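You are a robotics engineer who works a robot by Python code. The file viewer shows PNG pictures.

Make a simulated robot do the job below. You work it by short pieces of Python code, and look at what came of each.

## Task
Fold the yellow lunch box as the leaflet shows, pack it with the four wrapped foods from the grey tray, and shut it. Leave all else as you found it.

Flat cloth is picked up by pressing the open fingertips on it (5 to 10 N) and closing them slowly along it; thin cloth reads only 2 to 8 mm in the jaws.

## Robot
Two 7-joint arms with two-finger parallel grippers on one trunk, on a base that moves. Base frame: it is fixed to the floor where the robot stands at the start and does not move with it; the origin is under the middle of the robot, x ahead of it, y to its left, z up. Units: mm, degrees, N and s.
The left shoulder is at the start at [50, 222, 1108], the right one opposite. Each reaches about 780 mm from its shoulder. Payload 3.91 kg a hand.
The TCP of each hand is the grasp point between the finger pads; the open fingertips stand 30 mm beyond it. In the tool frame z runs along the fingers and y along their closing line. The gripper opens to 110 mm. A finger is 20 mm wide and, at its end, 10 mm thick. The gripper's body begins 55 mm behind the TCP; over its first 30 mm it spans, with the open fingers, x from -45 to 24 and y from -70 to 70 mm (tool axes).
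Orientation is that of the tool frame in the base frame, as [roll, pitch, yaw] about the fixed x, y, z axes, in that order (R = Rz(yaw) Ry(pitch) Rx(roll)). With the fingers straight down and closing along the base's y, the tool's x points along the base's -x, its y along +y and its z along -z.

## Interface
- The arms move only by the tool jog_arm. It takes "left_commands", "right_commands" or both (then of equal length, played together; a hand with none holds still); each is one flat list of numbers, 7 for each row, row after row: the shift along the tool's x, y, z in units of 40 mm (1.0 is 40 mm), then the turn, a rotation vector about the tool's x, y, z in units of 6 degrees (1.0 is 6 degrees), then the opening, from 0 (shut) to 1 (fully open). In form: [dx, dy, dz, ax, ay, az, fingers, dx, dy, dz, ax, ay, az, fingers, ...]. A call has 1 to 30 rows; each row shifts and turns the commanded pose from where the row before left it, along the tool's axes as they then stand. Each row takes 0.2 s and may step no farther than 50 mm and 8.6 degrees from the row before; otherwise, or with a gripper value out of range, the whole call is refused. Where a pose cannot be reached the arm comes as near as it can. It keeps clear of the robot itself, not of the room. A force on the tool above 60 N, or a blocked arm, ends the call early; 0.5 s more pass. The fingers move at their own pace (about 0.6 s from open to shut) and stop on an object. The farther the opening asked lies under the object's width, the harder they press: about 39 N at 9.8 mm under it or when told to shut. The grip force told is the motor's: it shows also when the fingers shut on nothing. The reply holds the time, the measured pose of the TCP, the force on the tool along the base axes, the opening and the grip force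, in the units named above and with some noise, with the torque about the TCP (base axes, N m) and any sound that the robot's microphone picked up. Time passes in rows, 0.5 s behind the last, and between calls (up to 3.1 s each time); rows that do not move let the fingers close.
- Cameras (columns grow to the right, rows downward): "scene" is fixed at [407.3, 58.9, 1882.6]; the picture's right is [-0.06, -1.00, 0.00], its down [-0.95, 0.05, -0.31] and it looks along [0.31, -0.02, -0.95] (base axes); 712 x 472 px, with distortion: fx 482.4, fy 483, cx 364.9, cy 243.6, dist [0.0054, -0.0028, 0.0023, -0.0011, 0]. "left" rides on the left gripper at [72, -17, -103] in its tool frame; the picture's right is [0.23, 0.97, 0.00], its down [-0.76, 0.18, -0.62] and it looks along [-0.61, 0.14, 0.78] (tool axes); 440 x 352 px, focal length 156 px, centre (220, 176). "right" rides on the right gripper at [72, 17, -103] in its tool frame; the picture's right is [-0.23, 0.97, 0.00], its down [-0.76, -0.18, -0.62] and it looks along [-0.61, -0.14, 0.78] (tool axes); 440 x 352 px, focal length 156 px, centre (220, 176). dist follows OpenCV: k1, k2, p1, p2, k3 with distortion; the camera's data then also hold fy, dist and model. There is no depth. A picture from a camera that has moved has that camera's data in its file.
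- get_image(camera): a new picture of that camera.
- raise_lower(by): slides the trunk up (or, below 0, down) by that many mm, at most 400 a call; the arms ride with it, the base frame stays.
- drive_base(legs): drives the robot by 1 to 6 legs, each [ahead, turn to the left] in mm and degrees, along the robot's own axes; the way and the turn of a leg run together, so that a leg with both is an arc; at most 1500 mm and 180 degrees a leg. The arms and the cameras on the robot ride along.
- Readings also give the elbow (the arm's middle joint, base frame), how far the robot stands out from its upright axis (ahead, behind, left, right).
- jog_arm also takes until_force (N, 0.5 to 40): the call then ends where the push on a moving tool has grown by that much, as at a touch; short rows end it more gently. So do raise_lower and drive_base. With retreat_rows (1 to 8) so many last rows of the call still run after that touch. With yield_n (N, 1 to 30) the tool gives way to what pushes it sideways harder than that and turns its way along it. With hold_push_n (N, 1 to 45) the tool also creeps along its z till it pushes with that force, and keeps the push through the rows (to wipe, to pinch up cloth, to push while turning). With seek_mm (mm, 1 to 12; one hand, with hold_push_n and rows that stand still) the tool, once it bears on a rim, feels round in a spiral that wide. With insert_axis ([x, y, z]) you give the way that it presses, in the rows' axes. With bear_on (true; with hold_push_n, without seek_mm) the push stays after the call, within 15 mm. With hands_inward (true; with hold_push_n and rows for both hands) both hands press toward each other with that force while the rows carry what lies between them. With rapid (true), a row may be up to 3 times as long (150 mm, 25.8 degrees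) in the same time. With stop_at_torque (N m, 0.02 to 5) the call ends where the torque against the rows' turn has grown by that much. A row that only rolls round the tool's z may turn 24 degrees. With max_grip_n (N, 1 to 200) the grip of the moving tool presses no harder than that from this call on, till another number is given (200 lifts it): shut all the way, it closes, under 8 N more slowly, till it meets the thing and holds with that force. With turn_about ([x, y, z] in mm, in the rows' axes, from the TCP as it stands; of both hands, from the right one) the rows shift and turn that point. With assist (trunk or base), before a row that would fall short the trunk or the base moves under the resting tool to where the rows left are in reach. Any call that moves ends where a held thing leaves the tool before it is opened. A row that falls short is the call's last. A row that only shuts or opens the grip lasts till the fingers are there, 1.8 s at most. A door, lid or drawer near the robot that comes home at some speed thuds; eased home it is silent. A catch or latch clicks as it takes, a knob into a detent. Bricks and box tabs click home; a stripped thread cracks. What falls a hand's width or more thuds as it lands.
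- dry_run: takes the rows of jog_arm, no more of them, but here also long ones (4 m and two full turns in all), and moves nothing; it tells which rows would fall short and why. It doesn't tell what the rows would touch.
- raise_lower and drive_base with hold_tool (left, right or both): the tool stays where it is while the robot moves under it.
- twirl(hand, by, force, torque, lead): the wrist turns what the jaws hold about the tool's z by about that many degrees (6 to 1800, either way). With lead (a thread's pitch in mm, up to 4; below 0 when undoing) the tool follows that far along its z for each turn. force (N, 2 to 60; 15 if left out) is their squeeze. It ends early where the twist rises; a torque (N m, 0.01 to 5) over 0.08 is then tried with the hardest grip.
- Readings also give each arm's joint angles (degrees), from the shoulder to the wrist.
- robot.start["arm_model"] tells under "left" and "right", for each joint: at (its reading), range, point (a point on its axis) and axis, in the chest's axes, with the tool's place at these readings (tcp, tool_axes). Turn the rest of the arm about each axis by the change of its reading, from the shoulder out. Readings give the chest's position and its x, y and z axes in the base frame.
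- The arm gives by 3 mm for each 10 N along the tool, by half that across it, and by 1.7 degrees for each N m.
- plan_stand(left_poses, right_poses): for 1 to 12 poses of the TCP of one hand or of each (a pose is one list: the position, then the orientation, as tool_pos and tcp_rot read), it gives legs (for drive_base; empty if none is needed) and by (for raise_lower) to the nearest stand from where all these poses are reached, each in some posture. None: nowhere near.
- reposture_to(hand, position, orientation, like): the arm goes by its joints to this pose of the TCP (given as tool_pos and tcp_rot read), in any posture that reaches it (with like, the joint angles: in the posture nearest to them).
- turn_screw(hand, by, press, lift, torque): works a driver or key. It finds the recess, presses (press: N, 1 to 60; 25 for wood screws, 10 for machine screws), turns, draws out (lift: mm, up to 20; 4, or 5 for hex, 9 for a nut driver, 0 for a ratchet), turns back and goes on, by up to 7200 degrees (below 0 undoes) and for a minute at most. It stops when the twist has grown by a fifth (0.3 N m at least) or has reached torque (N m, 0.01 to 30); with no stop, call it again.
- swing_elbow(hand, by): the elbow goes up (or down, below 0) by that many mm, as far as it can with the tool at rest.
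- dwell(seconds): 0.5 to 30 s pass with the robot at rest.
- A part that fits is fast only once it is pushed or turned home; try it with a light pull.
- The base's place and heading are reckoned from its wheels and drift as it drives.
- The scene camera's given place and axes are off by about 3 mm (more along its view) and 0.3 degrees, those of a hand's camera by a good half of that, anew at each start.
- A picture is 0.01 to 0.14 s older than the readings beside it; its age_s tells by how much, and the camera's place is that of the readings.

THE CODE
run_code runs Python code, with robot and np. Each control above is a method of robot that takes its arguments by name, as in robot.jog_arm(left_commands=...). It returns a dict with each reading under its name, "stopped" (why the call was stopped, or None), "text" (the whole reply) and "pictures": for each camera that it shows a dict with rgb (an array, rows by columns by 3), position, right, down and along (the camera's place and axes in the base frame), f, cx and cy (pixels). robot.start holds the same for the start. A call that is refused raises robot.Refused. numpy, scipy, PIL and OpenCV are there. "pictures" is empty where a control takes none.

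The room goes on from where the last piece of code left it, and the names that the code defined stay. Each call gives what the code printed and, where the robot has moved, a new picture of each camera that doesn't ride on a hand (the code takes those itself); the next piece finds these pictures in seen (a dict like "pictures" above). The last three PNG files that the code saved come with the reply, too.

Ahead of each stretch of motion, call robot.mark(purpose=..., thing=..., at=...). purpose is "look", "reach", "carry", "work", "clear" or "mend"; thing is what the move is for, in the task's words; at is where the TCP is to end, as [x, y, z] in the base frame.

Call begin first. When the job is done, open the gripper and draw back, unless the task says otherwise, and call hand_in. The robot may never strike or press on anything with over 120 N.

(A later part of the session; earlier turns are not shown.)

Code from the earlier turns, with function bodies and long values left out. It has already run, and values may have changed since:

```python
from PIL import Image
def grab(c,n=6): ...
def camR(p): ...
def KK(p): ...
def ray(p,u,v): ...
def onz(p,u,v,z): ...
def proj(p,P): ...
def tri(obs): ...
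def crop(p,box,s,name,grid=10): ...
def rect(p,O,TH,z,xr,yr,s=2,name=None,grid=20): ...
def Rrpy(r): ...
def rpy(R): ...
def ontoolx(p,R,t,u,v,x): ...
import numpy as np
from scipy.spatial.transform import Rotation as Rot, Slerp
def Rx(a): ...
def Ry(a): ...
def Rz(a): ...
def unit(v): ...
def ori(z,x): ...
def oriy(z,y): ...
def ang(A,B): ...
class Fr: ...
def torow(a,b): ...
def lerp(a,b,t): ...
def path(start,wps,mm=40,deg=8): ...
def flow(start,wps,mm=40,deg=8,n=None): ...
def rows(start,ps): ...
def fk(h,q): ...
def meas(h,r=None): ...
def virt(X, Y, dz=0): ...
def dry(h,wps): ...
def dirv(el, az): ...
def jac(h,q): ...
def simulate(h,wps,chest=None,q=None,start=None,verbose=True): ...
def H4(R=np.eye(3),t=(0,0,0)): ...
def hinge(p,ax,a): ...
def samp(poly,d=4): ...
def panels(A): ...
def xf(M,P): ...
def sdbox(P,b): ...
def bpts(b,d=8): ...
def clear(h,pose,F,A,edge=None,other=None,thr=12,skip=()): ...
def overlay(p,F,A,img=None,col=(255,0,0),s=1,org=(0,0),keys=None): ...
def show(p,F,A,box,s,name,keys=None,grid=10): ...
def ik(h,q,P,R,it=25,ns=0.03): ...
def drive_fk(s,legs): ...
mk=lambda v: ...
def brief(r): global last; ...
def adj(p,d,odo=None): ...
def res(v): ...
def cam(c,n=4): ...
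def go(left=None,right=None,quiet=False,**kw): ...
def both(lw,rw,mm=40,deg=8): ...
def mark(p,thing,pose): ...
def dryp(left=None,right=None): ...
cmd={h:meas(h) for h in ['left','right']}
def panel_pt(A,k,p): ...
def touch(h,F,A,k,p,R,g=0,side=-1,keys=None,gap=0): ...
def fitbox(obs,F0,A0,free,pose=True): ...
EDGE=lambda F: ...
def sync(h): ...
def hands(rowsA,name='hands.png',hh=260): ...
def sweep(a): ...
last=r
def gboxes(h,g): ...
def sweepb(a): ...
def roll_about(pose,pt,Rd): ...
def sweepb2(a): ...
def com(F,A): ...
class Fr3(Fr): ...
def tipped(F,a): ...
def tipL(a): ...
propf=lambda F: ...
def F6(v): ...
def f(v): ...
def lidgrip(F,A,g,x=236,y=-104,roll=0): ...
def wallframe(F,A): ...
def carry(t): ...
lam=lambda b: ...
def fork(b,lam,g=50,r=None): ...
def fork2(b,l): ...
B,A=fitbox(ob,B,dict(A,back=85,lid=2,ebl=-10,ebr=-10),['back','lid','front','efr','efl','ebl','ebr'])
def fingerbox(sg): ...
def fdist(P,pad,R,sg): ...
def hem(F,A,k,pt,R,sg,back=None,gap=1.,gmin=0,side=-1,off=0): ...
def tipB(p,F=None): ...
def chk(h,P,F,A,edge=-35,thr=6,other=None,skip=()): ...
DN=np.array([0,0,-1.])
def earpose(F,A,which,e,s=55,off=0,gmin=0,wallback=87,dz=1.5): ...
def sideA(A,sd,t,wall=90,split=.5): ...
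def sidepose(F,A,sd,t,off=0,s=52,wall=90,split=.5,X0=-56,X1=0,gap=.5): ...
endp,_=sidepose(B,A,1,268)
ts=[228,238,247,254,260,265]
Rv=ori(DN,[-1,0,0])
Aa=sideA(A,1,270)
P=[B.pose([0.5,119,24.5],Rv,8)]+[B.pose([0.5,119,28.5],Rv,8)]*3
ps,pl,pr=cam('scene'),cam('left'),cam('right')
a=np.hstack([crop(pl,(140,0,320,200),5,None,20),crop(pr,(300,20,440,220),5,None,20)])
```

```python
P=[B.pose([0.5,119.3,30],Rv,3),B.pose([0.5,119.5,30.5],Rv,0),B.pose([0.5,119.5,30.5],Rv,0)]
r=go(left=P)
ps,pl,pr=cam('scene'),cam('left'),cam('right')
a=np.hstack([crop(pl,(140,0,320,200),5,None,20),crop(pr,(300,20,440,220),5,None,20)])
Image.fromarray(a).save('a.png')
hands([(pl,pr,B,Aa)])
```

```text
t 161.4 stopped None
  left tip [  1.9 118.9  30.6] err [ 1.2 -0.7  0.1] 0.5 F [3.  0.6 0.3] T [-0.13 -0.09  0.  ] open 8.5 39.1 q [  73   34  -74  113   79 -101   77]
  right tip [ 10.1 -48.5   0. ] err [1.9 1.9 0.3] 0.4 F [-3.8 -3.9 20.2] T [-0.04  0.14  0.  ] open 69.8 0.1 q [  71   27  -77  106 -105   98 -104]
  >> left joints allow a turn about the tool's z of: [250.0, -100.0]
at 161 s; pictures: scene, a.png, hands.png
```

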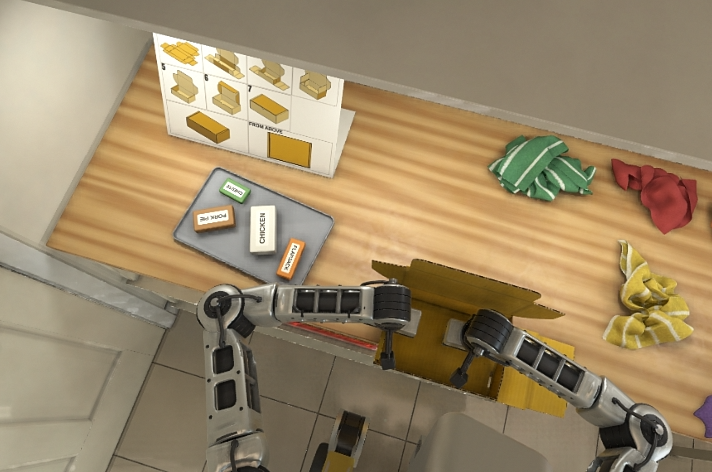

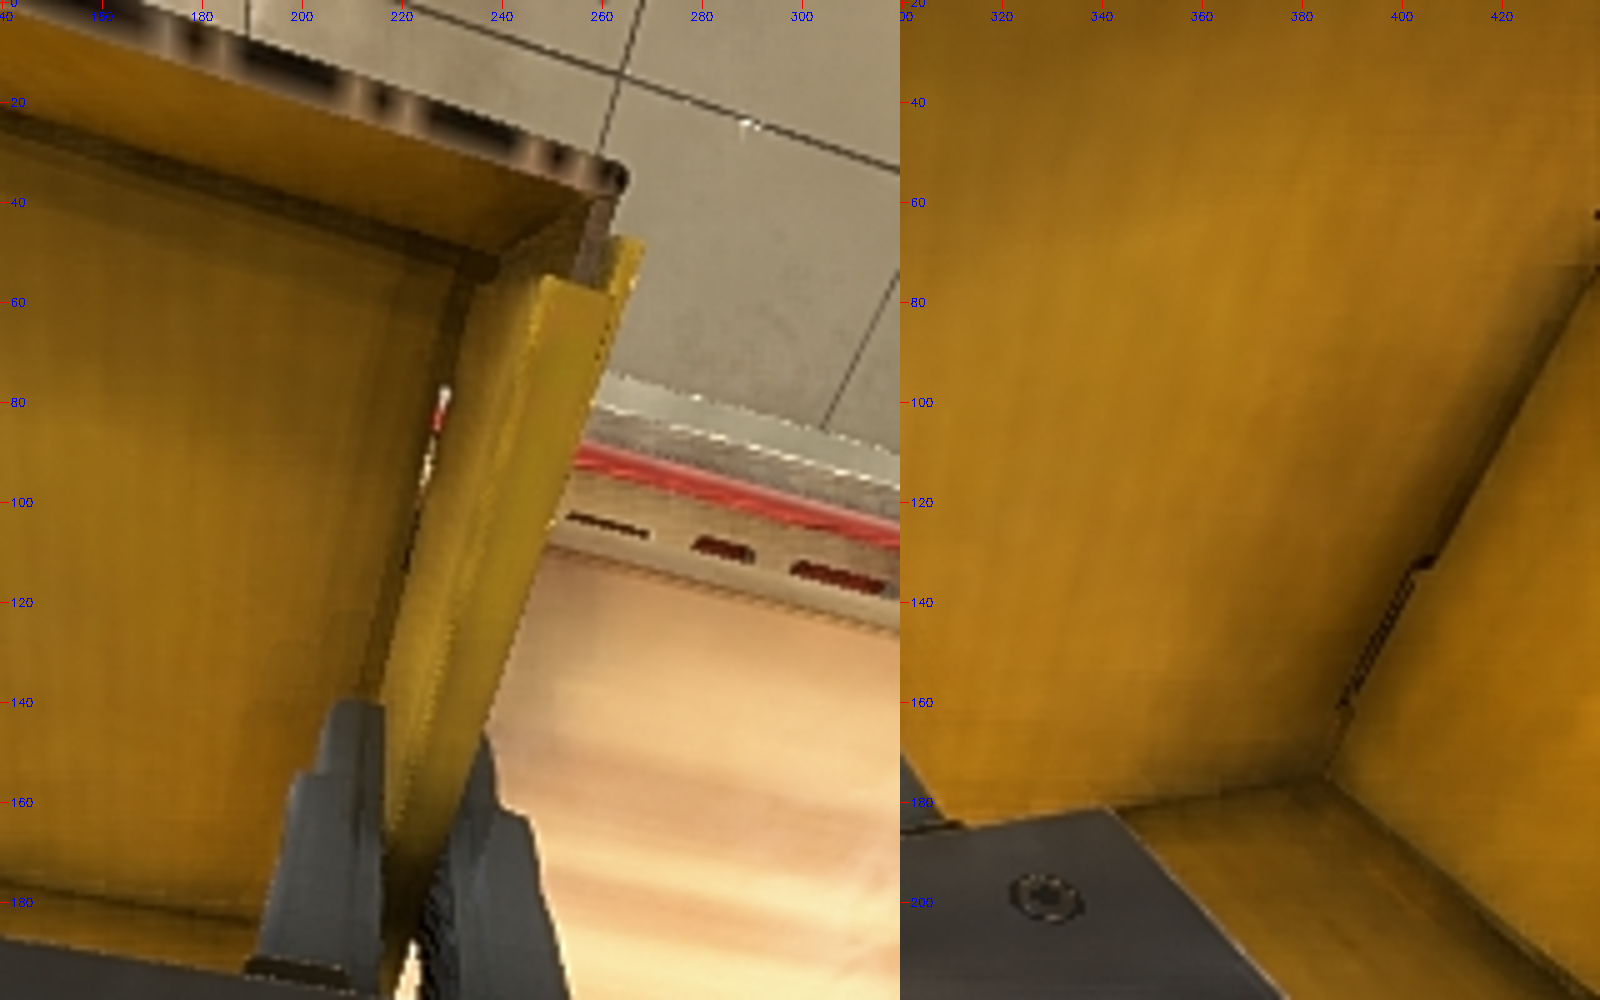

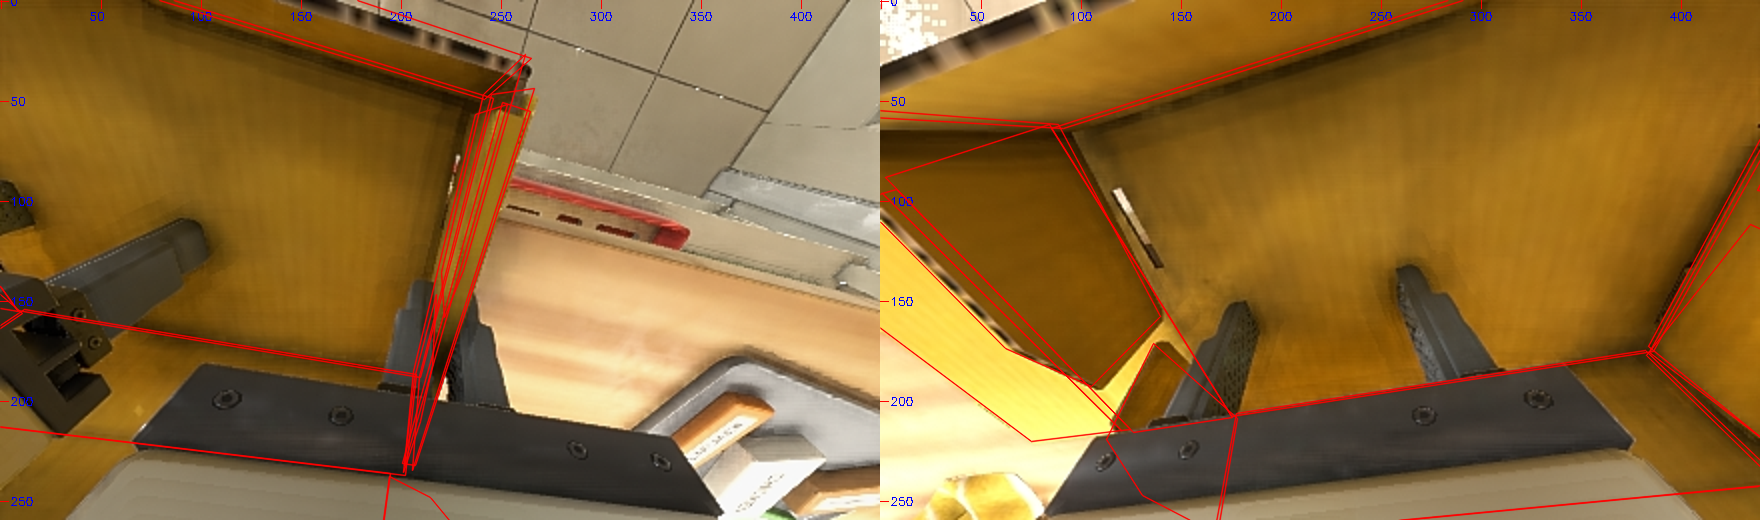

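```python
print(r['text']);print([k for k in r.keys()])
a=np.hstack([crop(pl,(205,40,275,130),10,None,10),crop(pr,(370,100,440,190),10,None,10)])
Image.fromarray(a).save('a.png')
```

```text
time: 161.4
left_tool_pos: [563.7, 2.2, 903.4]
left_tcp_rot: [179.7, 0.4, 160.1]
left_force: [3.0, -0.5, 0.3]
left_torque: [-0.15, -0.04, 0.0]
left_opening: 8.5
left_gripper_force: 39.1
left_joint angles: [72.8, 34.0, -73.9, 113.1, 78.9, -101.4, 76.6]
left_elbow: [577.2, 286.6, 1039.4]
right_tool_pos: [514.7, -157.9, 872.8]
right_tcp_rot: [-179.9, -0.1, 160.3]
right_force: [-4.9, -2.4, 20.2]
right_still pressing with: 20
right_torque: [0.01, 0.14, 0.0]
right_opening: 69.8
right_gripper_force: 0.1
right_joint angles: [70.8, 26.7, -77.1, 106.4, -105.3, 98.5, -104.1]
right_elbow: [339.5, -385.2, 1026.6]
left joints allow a turn about the tool's z of: [250.0, -100.0]
trunk travel left (down, up): [-353.0, 129.0]
robot x, y, heading: [164.9, 40.9, -20.7]
stands out: [440.0, 293.0, 437.0, 399.0]
chest position: [165.1, 42.2, 1111.3]
chest axes: [[0.9367, -0.3501, 0.0014], [0.3501, 0.9367, 0.0], [-0.0013, 0.0005, 1.0]]
['stopped', 'text', 'time', 'left_tool_pos', 'left_tcp_rot', 'left_force', 'left_torque', 'left_opening', 'left_gripper_force', 'left_joint angles', 'left_elbow', 'right_tool_pos', 'right_tcp_rot', 'right_force', 'right_still pressing with', 'right_torque', 'right_opening', 'right_gripper_force', 'right_joint angles', 'right_elbow', "left joints allow a turn about the tool's z of", 'trunk travel left (down, up)', 'robot x, y, heading', 'stands out', 'chest position', 'chest axes', 'pictures']
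at 161 s; pictures: a.png
```

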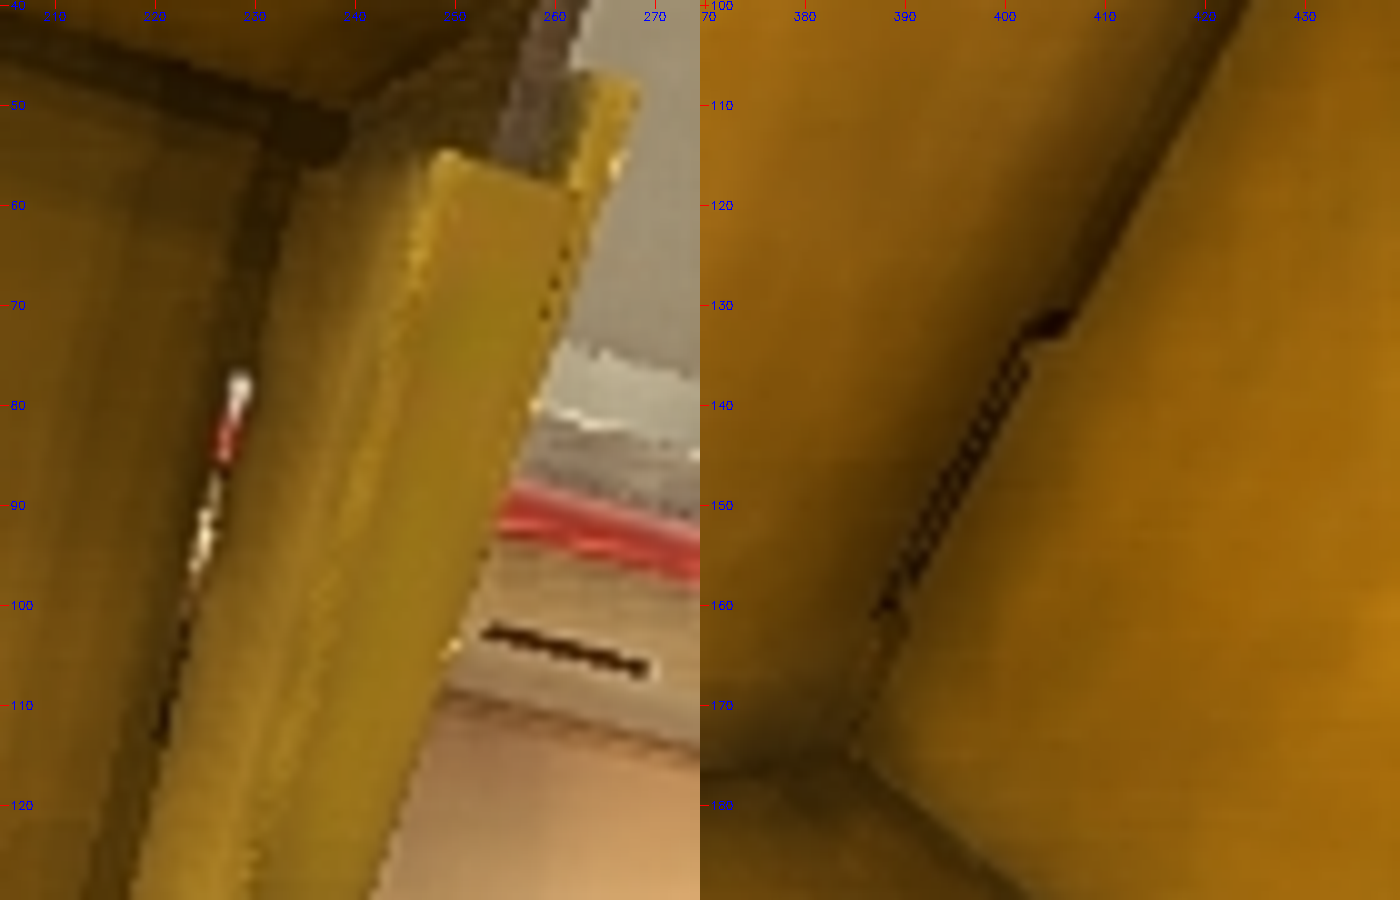

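```python
P=[B.pose([0.5,119.5,z],Rv,5.5) for z in (28,25,22,19.5)]
r=go(left=P)
ps,pl,pr=cam('scene'),cam('left'),cam('right')
a=np.hstack([crop(pl,(205,30,285,130),9,None,10),crop(pr,(370,90,440,190),9,None,10)])
Image.fromarray(a).save('a.png')
```

```text
t 162.4 stopped None
  left tip [  1.7 120.5  28.6] err [0.9 0.8 9.1] 0.7 F [-1.6  1.1 19.6] T [0.04 0.08 0.  ] open 9.2 15.0 q [  72   34  -74  113   78 -101   76]
  right tip [ 10.1 -48.5   0. ] err [1.8 1.8 0.3] 0.2 F [-1.  -3.4 19.1] T [-0.05  0.1  -0.01] open 69.8 0.0 q [  71   27  -77  106 -106   98 -104]
  >> left joints allow a turn about the tool's z of: [250.0, -100.0]
  >> heard: click, click
at 162 s; pictures: scene, a.png
```

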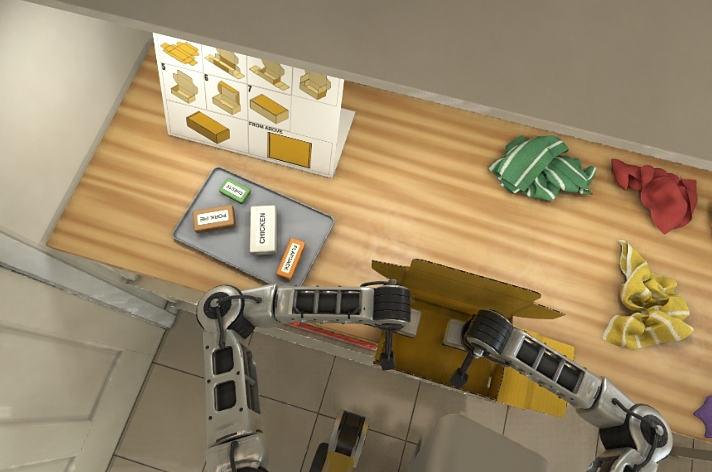

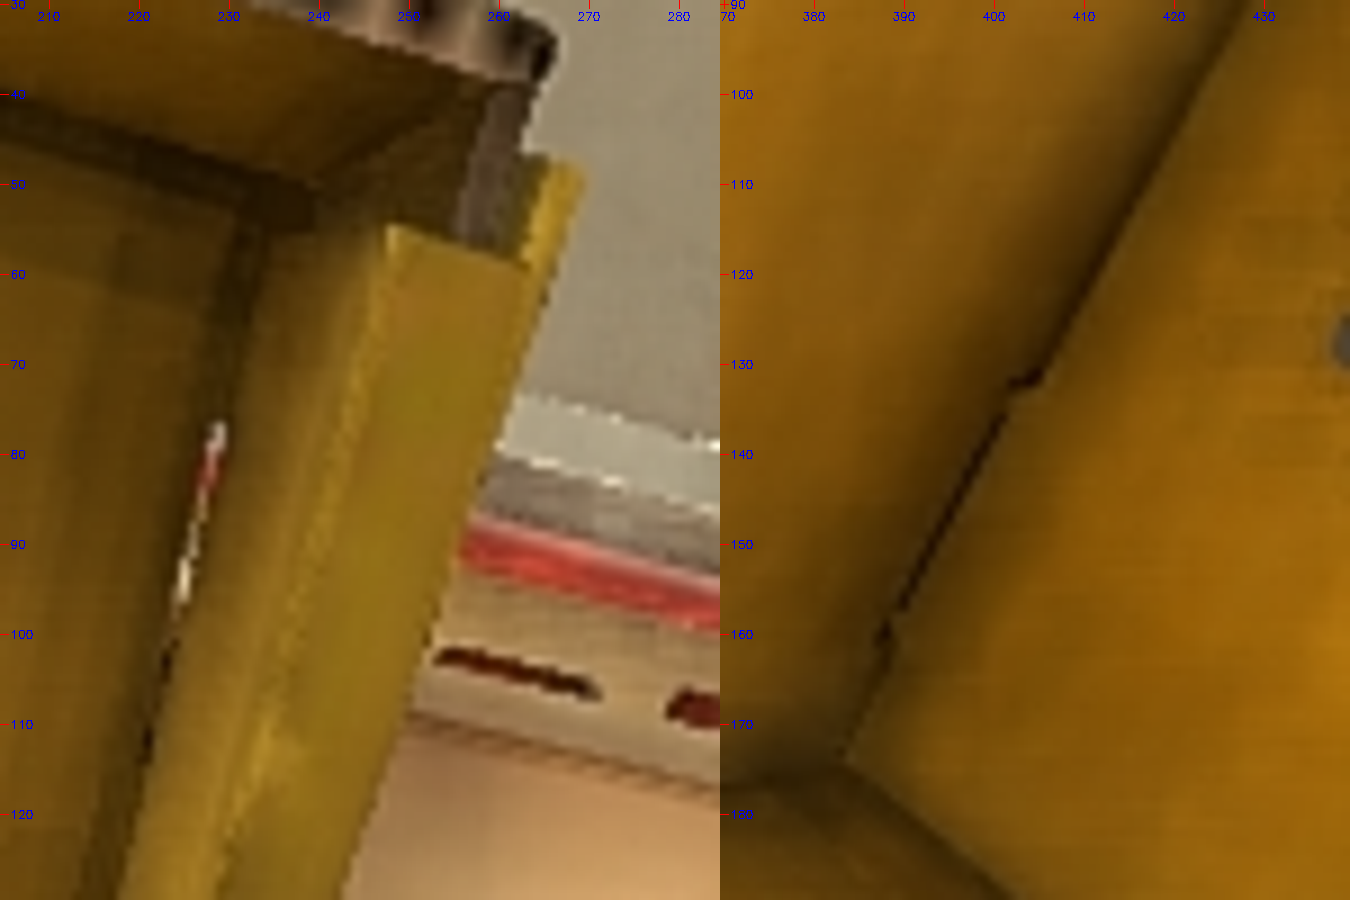

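```python
A.update(sl=90,rl=90,il=90,efl=90,ebl=90,front=87,back=85.5)
m=meas('right');c0=(m[0]-[0,0,9.5],m[1],70/110)
u0,_=sidepose(B,A,-1,0,off=4)
w1=B.pose([6,-54,70],Rv,60)
w2=B.pose([-8,-100,108],ori(dirv(74,88),[-1,0,0]),30)
w3=B.pose([-70,-200,85],ori(dirv(38,76),[-1,0,0]),0)
w4=B.pose([-104,-246,22],ori(dirv(10,67),[-1,0,0]),0)
w5=B.pose([-102,-252,-15],ori(dirv(0,65),[-1,0,0]),0)
w6=B.pose([-86,-253,-16],ori(dirv(0,65),[-1,0,0]),0)
PR=flow(c0,[w1,w2,w3,w4,w5,w6],34,8)
chk('right',PR,B,A,thr=12)
l0=cmd['left']
PL=[l0]*3+[B.pose([1,120,27],Rv,5.5),B.pose([1,120,29],Rv,30),B.pose([1,120,31],Rv,36)]
PL+=flow(PL[-1],[B.pose([2,118,80],Rv,44),B.pose([4,100,90],Rv,52),B.pose([6,70,84],Rv,62),B.pose([8,52,45],Rv,70),B.pose([8,50,20],Rv,70),B.pose([8,50,4],Rv,70)],22,8)
print(len(PR),len(PL));print('L')
for i,p in enumerate(PL[5:]):
    c=clear('left',p,B,A,edge=-35,thr=10,other=PR[min(i+5,len(PR)-1)])
    if c: print(i+5,tipB(p),c[:3])
sv=cmd['right'];cmd['right']=c0
n=max(len(PR),len(PL));print(dryp(left=PL+[PL[-1]]*(n-len(PL)),right=PR+[PR[-1]]*(n-len(PR))));cmd['right']=sv
```

```text
14 [ -86. -253.  -16.] 0 [(6.4, 'fa', 'ir')]
15 15
L
14 [ 8. 50.  4.] [(4.5, 'fa', 'base'), (4.5, 'fb', 'base'), (6.5, 'fa', 'table')]
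right hand would fall short: row 13, 14, 15 (row 13: joint 2, 3, 7 at its end (1 is at the shoulder); short by 15.0 mm and 4.0 degrees; another posture of the arm reaches the last pose; with assist the robot looks for a place from which the rows are in reach)
at 162 s; pictures: scene
```

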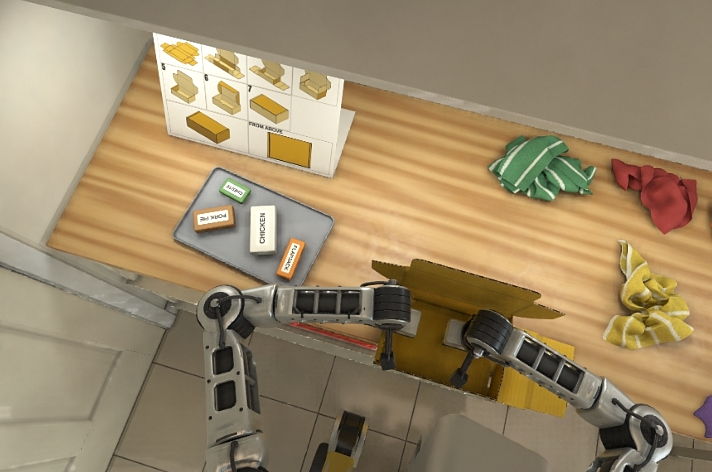

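```python
def sidepose(F,A,sd,t,off=0,s=52,wall=90,split=.5,X0=-56,X1=0,gap=.5,rho=0):
    n='l' if sd>0 else 'r';Aa=sideA(A,sd,t,wall,split)
    el=np.interp(t,[0,30,60,90,135,180,225,255],[0,22,42,57,70,76,84,90]);az=np.interp(t,[0,25,80],[65,67,90]);X=np.interp(t,[28,85],[X0,X1])
    R=ori(dirv(el,-sd*az),[-1,0,0])@Rz(-sd*rho*np.interp(t,[10,70],[1,0]));sg=-sd
    p=hem(F,Aa,'i'+n,(X,sd*(203+s)),R,sg,None,off=off)
    pad=F.l(p[0]+30*p[1][:,2])
    c=np.array([panel_pt(Aa,'s'+n,(X,sd*y,-2.3)) for y in np.arange(197,125,-2.)]);y=(c-pad)@R
    m=y[:,2]<1.;m[0]=True
    g=max(0,(-sg*y[m,1]).max()+gap)*np.interp(t,[100,150],[0,1])+np.interp(t,[110,150,175,195],[0,10,8,0])
    return F.pose(pad-R[:,1]*sg*g/2,R,g),Aa
u0,_=sidepose(B,A,-1,0,off=4,rho=32);Ru=B.R.T@u0[1];print(tipB(u0),Ru.round(2))
w3=B.pose([-70,-200,85],ori(dirv(38,76),[-1,0,0])@Rz(18),0)
w4=B.pose([-104,-246,22],ori(dirv(10,67),[-1,0,0])@Rz(30),0)
w5=B.pose([-102,-252,-18],Ru,0)
w6=B.pose([-88,-253,-20],Ru,0)
PR=flow(c0,[w1,w2,w3,w4,w5,w6],34,8)
chk('right',PR+[u0],B,A,thr=12)
sv=cmd['right'];cmd['right']=c0
n=max(len(PR),len(PL));print(n,dryp(left=PL+[PL[-1]]*(n-len(PL)),right=PR+[PR[-1]]*(n-len(PR))))
sw=[sidepose(B,A,-1,t,rho=32)[0] for t in range(0,261,20)]
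print(dryp(right=[w1,w2,w3,w4,w5,w6,u0]+sw))
cmd['right']=sv
simulate('right',[w1,w2,w3,w4,w5,u0]+sw[:6])
for t in range(0,100,10):
    p,Aa=sidepose(B,A,-1,t,rho=32);print(t,tipB(p),[x for x in clear('right',p,B,Aa,edge=-35,thr=12,other=PL[-1])][:4])
```

```text
[ -58.2 -254.   -18.8] [[-0.77  0.48  0.42]
 [ 0.36 -0.22  0.91]
 [ 0.53  0.85  0.  ]]
16 [ -58.2 -254.   -18.8] 0 [(4.2, 'fa', 'ir'), (4.4, 'fa2', 'ir'), (11.7, 'fa', 'table'), (11.8, 'fb', 'ir')]
16 right hand would fall short: row 14, 15, 16 (row 14: joint 3, 7 at its end (1 is at the shoulder); short by 10.0 mm and 4.0 degrees; another posture of the arm reaches the last pose; with assist the robot looks for a place from which the rows are in reach)
every row is in reach
right 0 [  87   28  -83  108  -91   96 -101] err 0 0 worst 0 elb [ 322. -345.  -10.] wr [394. -67.  21.]
right 1 [  89   49  -78  118  -80   85 -111] err 0 0 worst 0 elb [ 261. -433.   -1.] wr [ 380. -174.   50.]
right 2 [  66   98  -79  130  -48   47 -149] err 0 0 worst 0 elb [  34. -520.   11.] wr [ 281. -383.  -49.]
right 3 [ 118  120 -147  116  -29   56 -172] err 10 2 worst 10 elb [ -64. -486.  -79.] wr [ 200. -462. -193.]
right 4 [ 113  120 -147  114  -23   56 -172] err 44 11 worst 44 elb [ -72. -486.  -69.] wr [ 179. -473. -211.]
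right 5 [ 111  108 -147  112  -14   49 -172] err 48 15 worst 48 elb [ -19. -509.  -45.] wr [ 223. -470. -198.]
right 6 [ 112  108 -147  112  -14   50 -172] err 46 14 worst 46 elb [ -20. -509.  -46.] wr [ 223. -470. -197.]
right 7 [ 120  109 -147  114  -27   50 -172] err 9 3 worst 27 elb [ -17. -507.  -59.] wr [ 246. -460. -167.]
right 8 [ 111   99 -127  119  -38   51 -165] err 0 0 worst 0 elb [  26. -519.  -22.] wr [ 292. -431.  -90.]
right 9 [ 103   85 -106  119  -50   58 -152] err 0 0 worst 0 elb [  94. -517.    4.] wr [ 344. -373.  -15.]
right 10 [ 103   70  -99  115  -56   65 -142] err 0 0 worst 0 elb [ 170. -494.   24.] wr [ 387. -303.   30.]
right 11 [ 104   60  -96  116  -63   68 -129] err 0 0 worst 0 elb [ 211. -471.   37.] wr [ 391. -245.   50.]
0 [ -58.2 -254.   -14.8] [(0.2, 'fa', 'ir'), (3.7, 'fa2', 'ir'), (7.8, 'fb', 'ir'), (9.3, 'fb2', 'ir')]
10 [ -58.2 -254.3    8.2] [(0.5, 'fa', 'ir'), (4.3, 'fa2', 'ir'), (7.8, 'fb', 'ir'), (9.7, 'fb2', 'ir')]
20 [ -57.9 -250.6   31.1] [(0.4, 'fa', 'ir'), (4.9, 'fa2', 'ir'), (8.2, 'fb', 'ir'), (10.8, 'fb2', 'ir')]
30 [ -55.6 -242.7   53.6] [(0.5, 'fa', 'ir'), (5.9, 'fa2', 'ir'), (7.9, 'fb', 'ir'), (11.2, 'fb2', 'ir')]
40 [ -45.4 -231.1   73.8] [(0.4, 'fa', 'ir'), (7.7, 'fa2', 'ir'), (8.4, 'fb', 'ir')]
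50 [ -35.2 -215.7   92. ] [(0.4, 'fa', 'ir'), (8.3, 'fb', 'ir'), (9.2, 'fa2', 'ir')]
60 [ -25.  -197.2  107. ] [(0.1, 'fa', 'ir'), (8.4, 'fb', 'ir'), (10.5, 'fa2', 'ir')]
70 [ -14.7 -176.1  118.3] [(-0.1, 'fa', 'ir'), (8.2, 'fb', 'ir'), (12.0, 'fa2', 'ir')]
80 [  -4.9 -153.9  125.4] [(-0.1, 'fa', 'ir'), (7.7, 'fb', 'ir')]
90 [   0.  -130.8  128.5] [(0.0, 'fa', 'ir'), (7.0, 'fb', 'ir')]
at 162 s; pictures: scene
```

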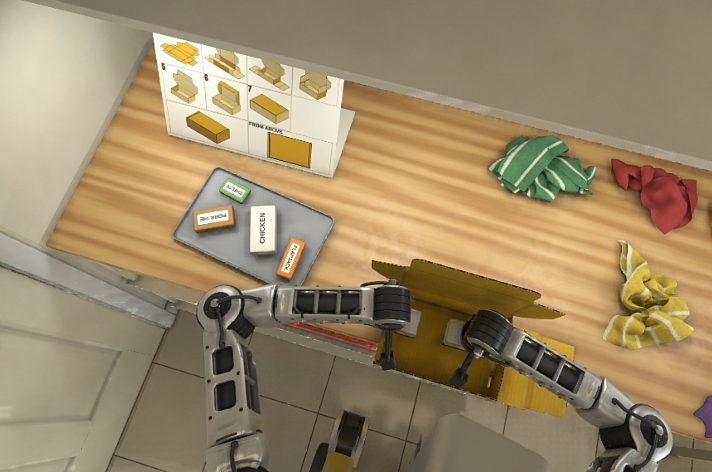

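```python
RHO=42
u0,_=sidepose(B,A,-1,0,off=4,rho=RHO);Ru=B.R.T@u0[1];print(tipB(u0))
w1=B.pose([6,-54,70],Rv,60)
w2=B.pose([2,-105,104],ori(dirv(70,90),[-1,0,0])@Rz(18),30)
w3=B.pose([-15,-195,66],ori(dirv(30,86),[-1,0,0])@Rz(48),0)
w4=B.pose([-70,-240,30],ori(dirv(14,76),[-1,0,0])@Rz(56),0)
w4b=B.pose([-102,-250,8],ori(dirv(6,68),[-1,0,0])@Rz(48),0)
w5=B.pose([-100,-252,-19],Ru,0)
w6=B.pose([-88,-253,-21],Ru,0)
W=[w1,w2,w3,w4,w4b,w5,w6]
PR=flow(c0,W,34,8.3)
chk('right',PR+[u0],B,A,thr=12)
sv=cmd['right'];cmd['right']=c0
n=max(len(PR),len(PL));print(n,dryp(left=PL+[PL[-1]]*(n-len(PL)),right=PR+[PR[-1]]*(n-len(PR))))
sw=[sidepose(B,A,-1,t,rho=RHO)[0] for t in range(0,261,25)]
print(dryp(right=PR+[u0]+sw[:30-len(PR)-1]))
cmd['right']=sv
simulate('right',W+[u0]+sw[:6]);
```

```text
[ -58.7 -253.7  -19.3]
18 [ -58.7 -253.7  -19.3] 0 [(4.3, 'fa', 'ir'), (5.4, 'fa2', 'ir'), (11.0, 'fb', 'ir'), (11.6, 'fb2', 'ir')]
18 every row is in reach
every row is in reach
right 0 [  87   28  -83  108  -91   96 -101] err 0 0 worst 0 elb [ 322. -345.  -10.] wr [394. -67.  21.]
right 1 [ 86  51 -77 116 -79  82 -98] err 0 0 worst 0 elb [ 252. -441.  -10.] wr [ 392. -194.   42.]
right 2 [  56   81  -71  109  -38   57 -129] err 0 0 worst 0 elb [ 107. -513.  -31.] wr [ 365. -399.  -93.]
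right 3 [  40   93  -80  108   -2   55 -165] err 0 0 worst 0 elb [  57. -520.   -3.] wr [ 272. -462. -186.]
right 4 [ 105  106 -147  111   -7   55 -172] err 12 4 worst 12 elb [ -14. -512.  -34.] wr [ 208. -470. -215.]
right 5 [ 105  110 -147  112  -10   54 -172] err 37 11 worst 37 elb [ -33. -506.  -40.] wr [ 192. -472. -217.]
right 6 [ 106  107 -147  111   -9   52 -171] err 39 12 worst 39 elb [ -21. -509.  -37.] wr [ 203. -473. -215.]
right 7 [ 105  100 -147  109   -2   51 -172] err 40 14 worst 40 elb [  15. -517.  -27.] wr [ 234. -472. -210.]
right 8 [ 106  101 -147  109   -3   51 -172] err 38 13 worst 38 elb [  12. -517.  -28.] wr [ 233. -472. -209.]
right 9 [ 111  104 -140  115  -22   47 -172] err 0 0 worst 18 elb [  -1. -514.  -36.] wr [ 254. -455. -158.]
right 10 [ 102   92 -112  120  -44   53 -156] err 0 0 worst 0 elb [  57. -520.   -6.] wr [ 318. -406.  -50.]
right 11 [  99   74  -97  117  -55   64 -145] err 0 0 worst 0 elb [ 151. -502.   14.] wr [ 377. -322.   20.]
right 12 [ 102   60  -94  116  -64   69 -128] err 0 0 worst 0 elb [ 212. -471.   32.] wr [ 391. -245.   50.]
right 13 [ 102   54  -94  116  -70   72 -121] err 0 0 worst 0 elb [ 236. -452.   38.] wr [ 390. -208.   50.]
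at 162 s; pictures: scene
```

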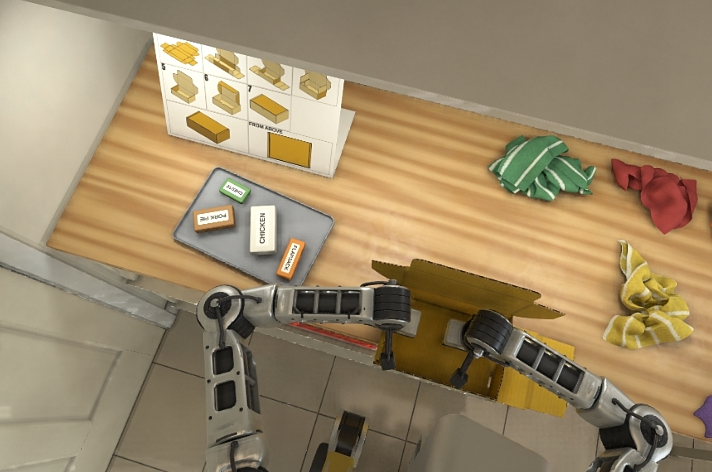

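```python
cmd['right']=c0
mark('reach','right side flap of the lunch box',u0)
r=go(left=PL,right=PR[:15])
r=go(left=[cmd['left']]*3,hold_push_n=20,bear_on=True)
ps,pl,pr=cam('scene'),cam('left'),cam('right')
show(ps,B,A,(300,230,620,450),4,'s.png',grid=20)
hands([(pl,pr,B,A)])
```

```text
t 166.5 stopped None
  left tip [ 8.5 50.6  3.3] err [ 0.5  0.3 -0.7] 0.6 F [0.2 0.2 0.3] T [0.01 0.   0.  ] open 69.5 0.0 q [ 79  22 -86 104  80 -92  82]
  right tip [ -71.4 -238.    33.2] err [-2.8  0.9  2.4] 0.2 F [-0.   0.1  0.3] T [ 0.01 -0.01 -0.03] open 0.3 27.5 q [  26   94  -67  110   -1   55 -166]
  >> left joints allow a turn about the tool's z of: [250.0, -90.0]
  >> right joints allow a turn about the tool's z of: [340.0, 0.0]
t 167.4 stopped None
  left tip [ 7.5 50.5 -1.2] err [0. 0. 0.] 0.0 F [-2.   4.6 20.6] T [-0.11  0.1  -0.06] open 69.5 0.0 q [ 79  22 -86 103  79 -92  82]
  right tip [ -72.2 -238.8   32.3] err [-3.5  0.1  1.5] 0.2 F [-0.7  0.6  0. ] T [-0.02 -0.02  0.01] open 0.3 27.8 q [  26   94  -67  109   -1   55 -166]
  >> left joints allow a turn about the tool's z of: [250.0, -100.0]
at 167 s; pictures: scene, s.png, hands.png
```

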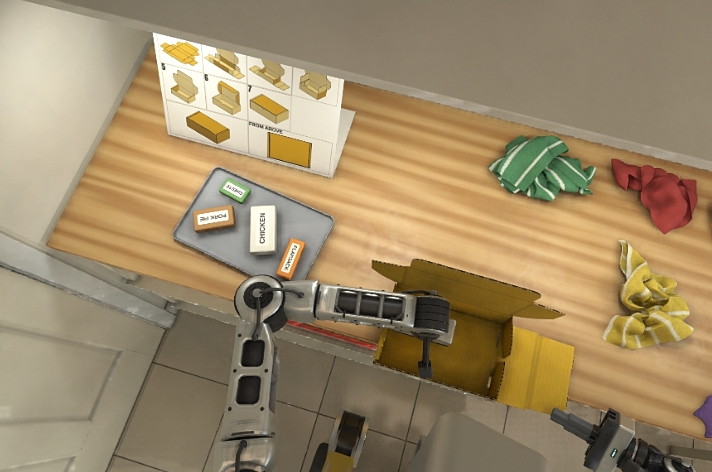

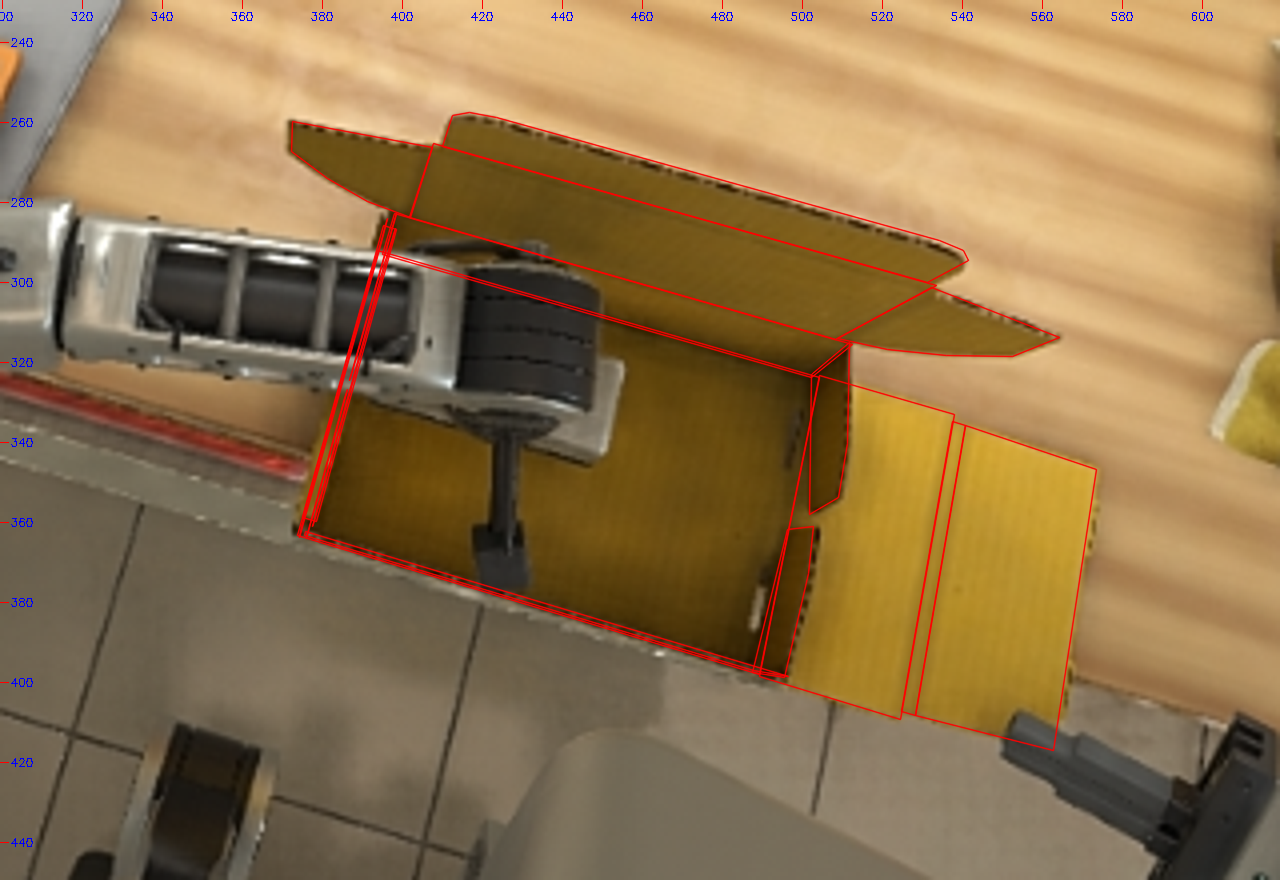

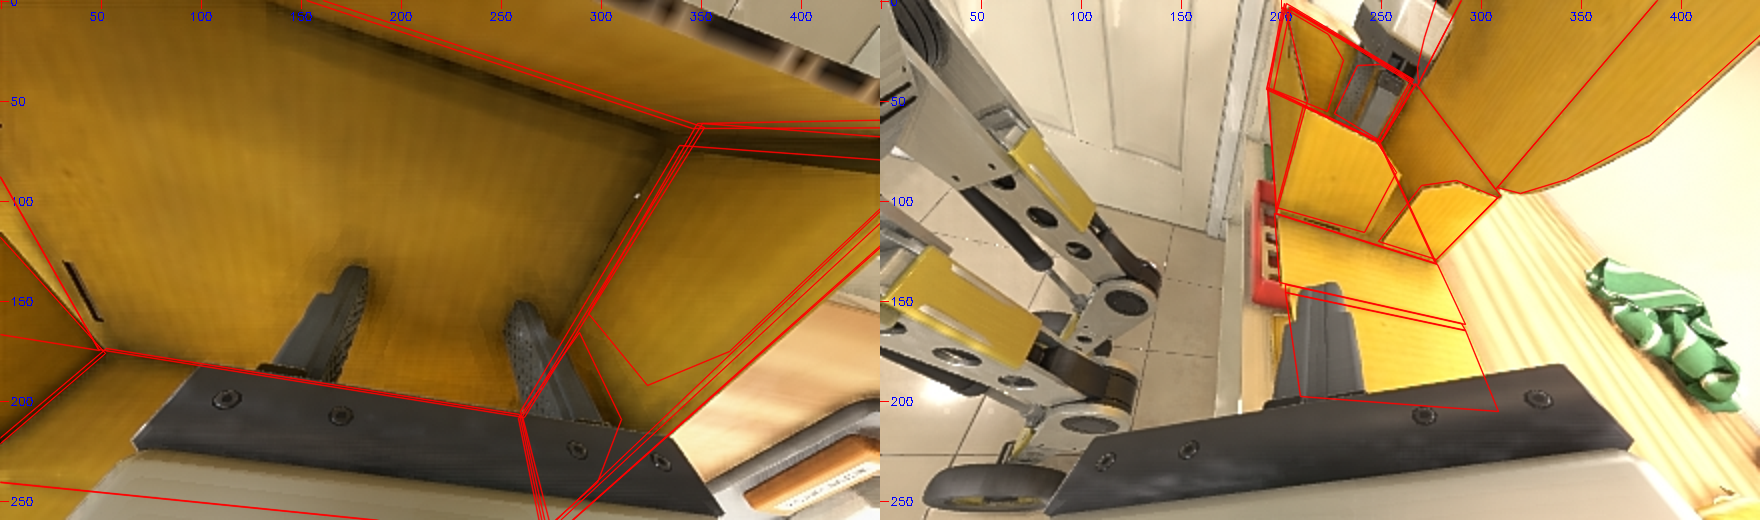

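```python
sync('right');A['efr']=86
PA=flow(cmd['right'],[w4b,w5,w6,u0],30,8)
chk('right',PA,B,A,thr=10)
ts=[5,14,23,32,41,50,58,66,74,82,90,100,110,120,130,141,152,163,174,185,196,207,218]
PB=path(u0,[sidepose(B,A,-1,t,rho=RHO)[0] for t in ts],30,8.5)
print(len(PA),len(PB));print(dryp(right=(PA+PB)[:30]))
```

```text
3 [ -58.7 -253.7  -19.3] 0 [(4.3, 'fa', 'ir'), (5.4, 'fa2', 'ir')]
4 29
right hand would fall short: row 2, 3, 4 (row 2: joint 3, 7 at its end (1 is at the shoulder); short by 28.0 mm and 8.0 degrees; another posture of the arm reaches the last pose; with assist the robot looks for a place from which the rows are in reach)
at 167 s; pictures: scene
```

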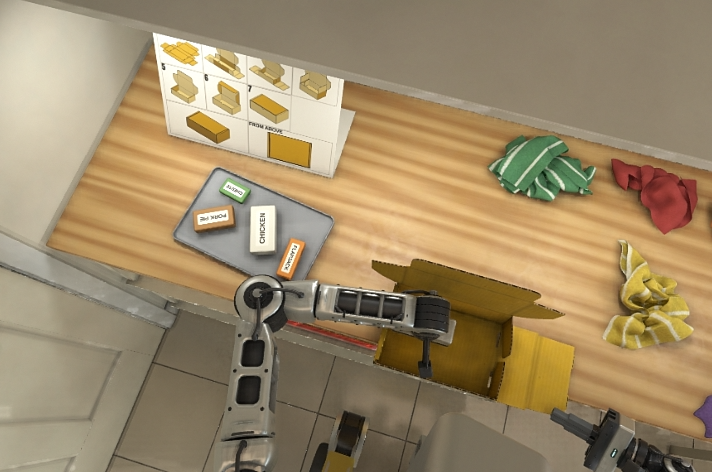

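```python
print(last['right_elbow'],B.l(last['right_elbow']))
def sidepose(F,A,sd,t,off=0,s=52,wall=90,split=.5,X0=-56,X1=0,gap=.5,rho=0,az0=65,el0=0):
    n='l' if sd>0 else 'r';Aa=sideA(A,sd,t,wall,split)
    el=np.interp(t,[0,30,60,90,135,180,225,255],[el0,22,42,57,70,76,84,90]);az=np.interp(t,[0,25,80],[az0,az0+2,90]);X=np.interp(t,[28,85],[X0,X1])
    R=ori(dirv(el,-sd*az),[-1,0,0])@Rz(-sd*rho*np.interp(t,[5,90],[1,0]));sg=-sd
    p=hem(F,Aa,'i'+n,(X,sd*(203+s)),R,sg,None,off=off)
    pad=F.l(p[0]+30*p[1][:,2])
    c=np.array([panel_pt(Aa,'s'+n,(X,sd*y,-2.3)) for y in np.arange(197,125,-2.)]);y=(c-pad)@R
    m=y[:,2]<1.;m[0]=True
    g=max(0,(-sg*y[m,1]).max()+gap)*np.interp(t,[100,150],[0,1])+np.interp(t,[110,150,175,195],[0,10,8,0])
    return F.pose(pad-R[:,1]*sg*g/2,R,g),Aa
for rho,az0,el0 in [(56,65,0),(64,62,4),(72,60,4),(56,70,8),(64,66,8)]:
    u0,_=sidepose(B,A,-1,0,off=4,rho=rho,az0=az0,el0=el0);Ru=B.R.T@u0[1];t0=tipB(u0)
    wa=B.pose([-100,-248,10],(Rot.from_matrix([Ru,B.R.T@cmd['right'][1]]).mean([2,1])).as_matrix(),0)
    PA=flow(cmd['right'],[wa,B.pose([-100,-252,t0[2]],Ru,0),B.pose([-88,-253,t0[2]-1],Ru,0),u0],30,8)
    PB=path(u0,[sidepose(B,A,-1,t,rho=rho,az0=az0,el0=el0)[0] for t in ts[:13]],30,8.5)
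    print(rho,az0,el0,t0,clear('right',u0,B,A,edge=-35,thr=14)[:5],len(PA),len(PB));print('   ',dryp(right=(PA+PB)[:30])[:170])
```

```text
[38.8, -466.3, 1116.8] [-332.25 -500.5   274.  ]
56 65 0 [ -59.4 -253.4  -19. ] [(1.4, 'body', 'table'), (4.1, 'fa', 'ir'), (6.4, 'fa2', 'ir'), (9.1, 'fb', 'ir'), (9.4, 'fb2', 'ir')] 4 18
    right hand would fall short: row 2, 3, 4 (row 2: joint 3, 7 at its end (1 is at the shoulder); short by 23.0 mm and 6.0 degrees; another posture of the arm reaches the la
64 62 4 [ -59.6 -253.3  -20.1] [(-0.4, 'body', 'table'), (4.0, 'fa', 'ir'), (5.2, 'fa2', 'ir'), (7.9, 'fb2', 'ir'), (8.3, 'fb', 'ir')] 5 19
    right hand would fall short: row 3, 4 (row 3: joint 3, 7 at its end (1 is at the shoulder); short by 22.0 mm and 5.0 degrees; another posture of the arm reaches the last 
72 60 4 [ -59.7 -253.   -19.6] [(3.0, 'body', 'table'), (4.1, 'fa', 'ir'), (5.0, 'fa2', 'ir'), (6.7, 'fb2', 'ir'), (7.1, 'fb', 'ir')] 5 21
    right hand would fall short: row 3, 4 (row 3: joint 3, 7 at its end (1 is at the shoulder); short by 8.0 mm and 2.0 degrees; another posture of the arm reaches the last p
56 70 8 [ -59.5 -254.1  -22.2] [(4.3, 'body', 'table'), (4.3, 'fa', 'ir'), (5.3, 'fa2', 'ir'), (8.6, 'fb2', 'ir'), (9.3, 'fb', 'ir')] 4 16
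    right hand would fall short: row 2, 3, 4 (row 2: joint 3, 7 at its end (1 is at the shoulder); short by 13.0 mm and 2.0 degrees; another posture of the arm reaches the la
64 66 8 [ -59.7 -253.7  -21.7] [(1.8, 'body', 'table'), (4.1, 'fa', 'ir'), (5.0, 'fa2', 'ir'), (7.3, 'fb2', 'ir'), (8.1, 'fb', 'ir')] 4 19
    right hand would fall short: row 2, 3 (row 2: joint 3, 7 at its end (1 is at the shoulder); short by 4.0 mm and 1.0 degrees; another posture of the arm reaches the last p
at 167 s; pictures: scene
```

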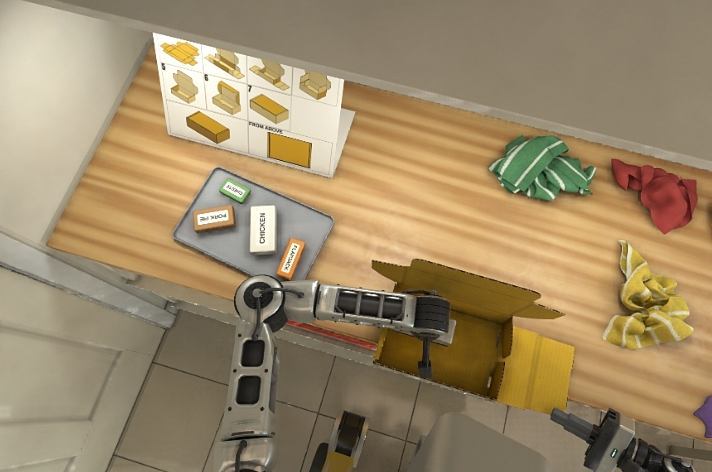

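```python
RHO=38
u0,_=sidepose(B,A,-1,0,off=4,rho=RHO);Ru=B.R.T@u0[1]
mark('reach','right side flap of the lunch box',u0)
r=robot.swing_elbow(hand='right',by=-110);brief(r)
print(B.l(r['right_elbow']), r.get('left_still pressing with'))
sync('right')
w4b=B.pose([-102,-250,8],ori(dirv(6,68),[-1,0,0])@Rz(45),0)
w5=B.pose([-100,-252,-19],Ru,0);w6=B.pose([-88,-253,-21],Ru,0)
PA=flow(cmd['right'],[w4b,w5,w6,u0],30,8)
chk('right',PA,B,A,thr=10)
PB=flow(u0,[sidepose(B,A,-1,t,rho=RHO)[0] for t in range(0,131,5)],24,8)
print(len(PA),len(PB));print(dryp(right=(PA+PB)[:30]))
```

```text
t 170.0 stopped None
  left tip [ 7.5 50.4 -1.2] err [ 0.  -0.1  0. ] 0.0 F [-1.4  3.9 21.8] T [-0.13  0.15 -0.01] open 69.5 0.0 q [ 79  22 -87 103  80 -92  82]
  right tip [ -72.4 -238.9   32.1] err [-0.2 -0.1 -0.2] 0.1 F [ 0.3 -0.8 -0.2] T [-0.    0.01 -0.01] open 0.3 27.4 q [ 104   96 -140  109  -10   56 -158]
  >> right hand out of reach, approached as far as the arm can: row 1
[-356.74 -500.12  250.2 ] 20
4 [ -58.5 -253.8  -19. ] 0 [(4.1, 'fa', 'ir'), (5.0, 'fa2', 'ir')]
5 13
right hand would fall short: row 2, 3, 4, 5 (row 2: joint 3, 7 at its end (1 is at the shoulder); short by 18.0 mm and 6.0 degrees; another posture of the arm reaches the last pose; with assist the robot looks for a place from which the rows are in reach)
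at 170 s; pictures: scene
```

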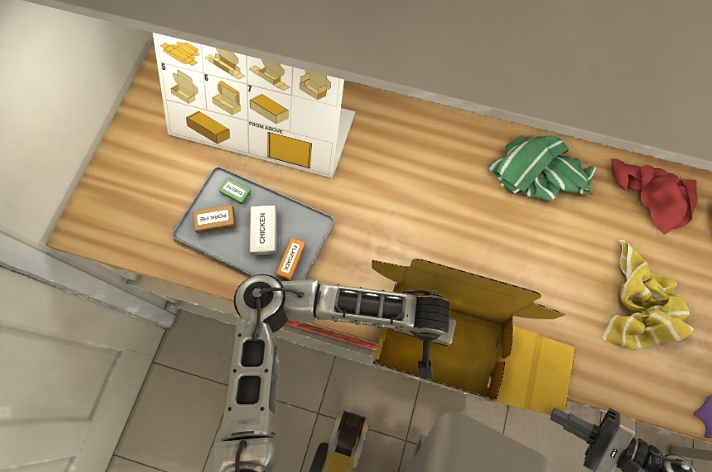

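```python
def sidepose(F,A,sd,t,off=0,s=52,wall=90,split=.5,X0=-56,X1=0,gap=.5,rho=0,az0=65,el0=0):
    n='l' if sd>0 else 'r';Aa=sideA(A,sd,t,wall,split)
    el=np.interp(t,[0,30,60,90,135,180,225,255],[el0,max(22,el0+8),42,57,70,76,84,90]);az=np.interp(t,[0,25,80],[az0,az0+2,90]);X=np.interp(t,[28,85],[X0,X1])
    R=ori(dirv(el,-sd*az),[-1,0,0])@Rz(-sd*rho*np.interp(t,[5,90],[1,0]));sg=-sd
    p=hem(F,Aa,'i'+n,(X,sd*(203+s)),R,sg,None,off=off)
    pad=F.l(p[0]+30*p[1][:,2])
    c=np.array([panel_pt(Aa,'s'+n,(X,sd*y,-2.3)) for y in np.arange(197,125,-2.)]);y=(c-pad)@R
    m=y[:,2]<1.;m[0]=True
    g=max(0,(-sg*y[m,1]).max()+gap)*np.interp(t,[100,150],[0,1])+np.interp(t,[110,150,175,195],[0,10,8,0])
    return F.pose(pad-R[:,1]*sg*g/2,R,g),Aa
opts={}
for rho,az0,el0 in [(40,72,18),(50,70,16),(50,74,22),(56,68,14),(40,76,24)]:
    u0,_=sidepose(B,A,-1,0,off=4,rho=rho,az0=az0,el0=el0,s=53);Ru=B.R.T@u0[1];t0=B.l(u0[0]+30*u0[1][:,2])
    wa=B.pose([-72,-287,20],Ru,0)
    PA=flow(cmd['right'],[wa,B.pose(t0-Ru[:,2]*42+[0,0,-3],Ru,0),u0],26,8)
    PB=flow(u0,[sidepose(B,A,-1,t,rho=rho,az0=az0,el0=el0,s=53)[0] for t in range(0,131,5)],24,8)
    cl=[clear('right',p,B,A,edge=-35,thr=12)[:2] for p in PA]
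    print(rho,az0,el0,t0.round(),cl,len(PA),len(PB));print('   ',dryp(right=(PA+PB)[:30])[:170]);opts[(rho,az0,el0)]=(u0,PA,PB)
```

```text
40 72 18 [ -59. -256.  -31.] [[], [], [], [], [(10.2, 'fa', 'ir'), (10.5, 'lump', 'table')], [(3.5, 'lump', 'table'), (4.0, 'fa2', 'ir')]] 6 13
    right hand would fall short: row 4, 5, 6 (row 4: joint 3, 7 at its end (1 is at the shoulder); short by 24.0 mm and 0.0 degrees; another posture of the arm reaches the la
50 70 16 [ -59. -256.  -29.] [[], [], [], [], [(8.8, 'fa', 'ir')], [(4.0, 'fa2', 'ir'), (7.3, 'fa', 'ir')]] 6 13
    right hand would fall short: row 4, 5, 6 (row 4: joint 3, 7 at its end (1 is at the shoulder); short by 14.0 mm and 0.0 degrees; another posture of the arm reaches the la
50 74 22 [ -59. -256.  -33.] [[], [], [], [(10.0, 'lump', 'table'), (10.3, 'fa', 'ir')], [(3.3, 'lump', 'table'), (4.2, 'fa2', 'ir')]] 5 13
    right hand would fall short: row 5 (row 5: joint 3, 7 at its end (1 is at the shoulder); short by 19.0 mm and 0.0 degrees; another posture of the arm reaches the last pos
56 68 14 [ -59. -255.  -26.] [[], [], [], [(7.4, 'fa', 'ir')], [(4.2, 'fa2', 'ir'), (5.4, 'fa', 'ir')]] 5 13
    right hand would fall short: row 4, 5 (row 4: joint 3, 7 at its end (1 is at the shoulder); short by 18.0 mm and 0.0 degrees; another posture of the arm reaches the last 
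40 76 24 [ -59. -257.  -33.] [[], [], [], [], [(4.2, 'lump', 'table'), (10.4, 'fa', 'ir')], [(-3.6, 'lump', 'table'), (3.9, 'fa2', 'ir')]] 6 13
    right hand would fall short: row 5, 6 (row 5: joint 3, 7 at its end (1 is at the shoulder); short by 22.0 mm and 0.0 degrees; another posture of the arm reaches the last
at 170 s; pictures: scene
```

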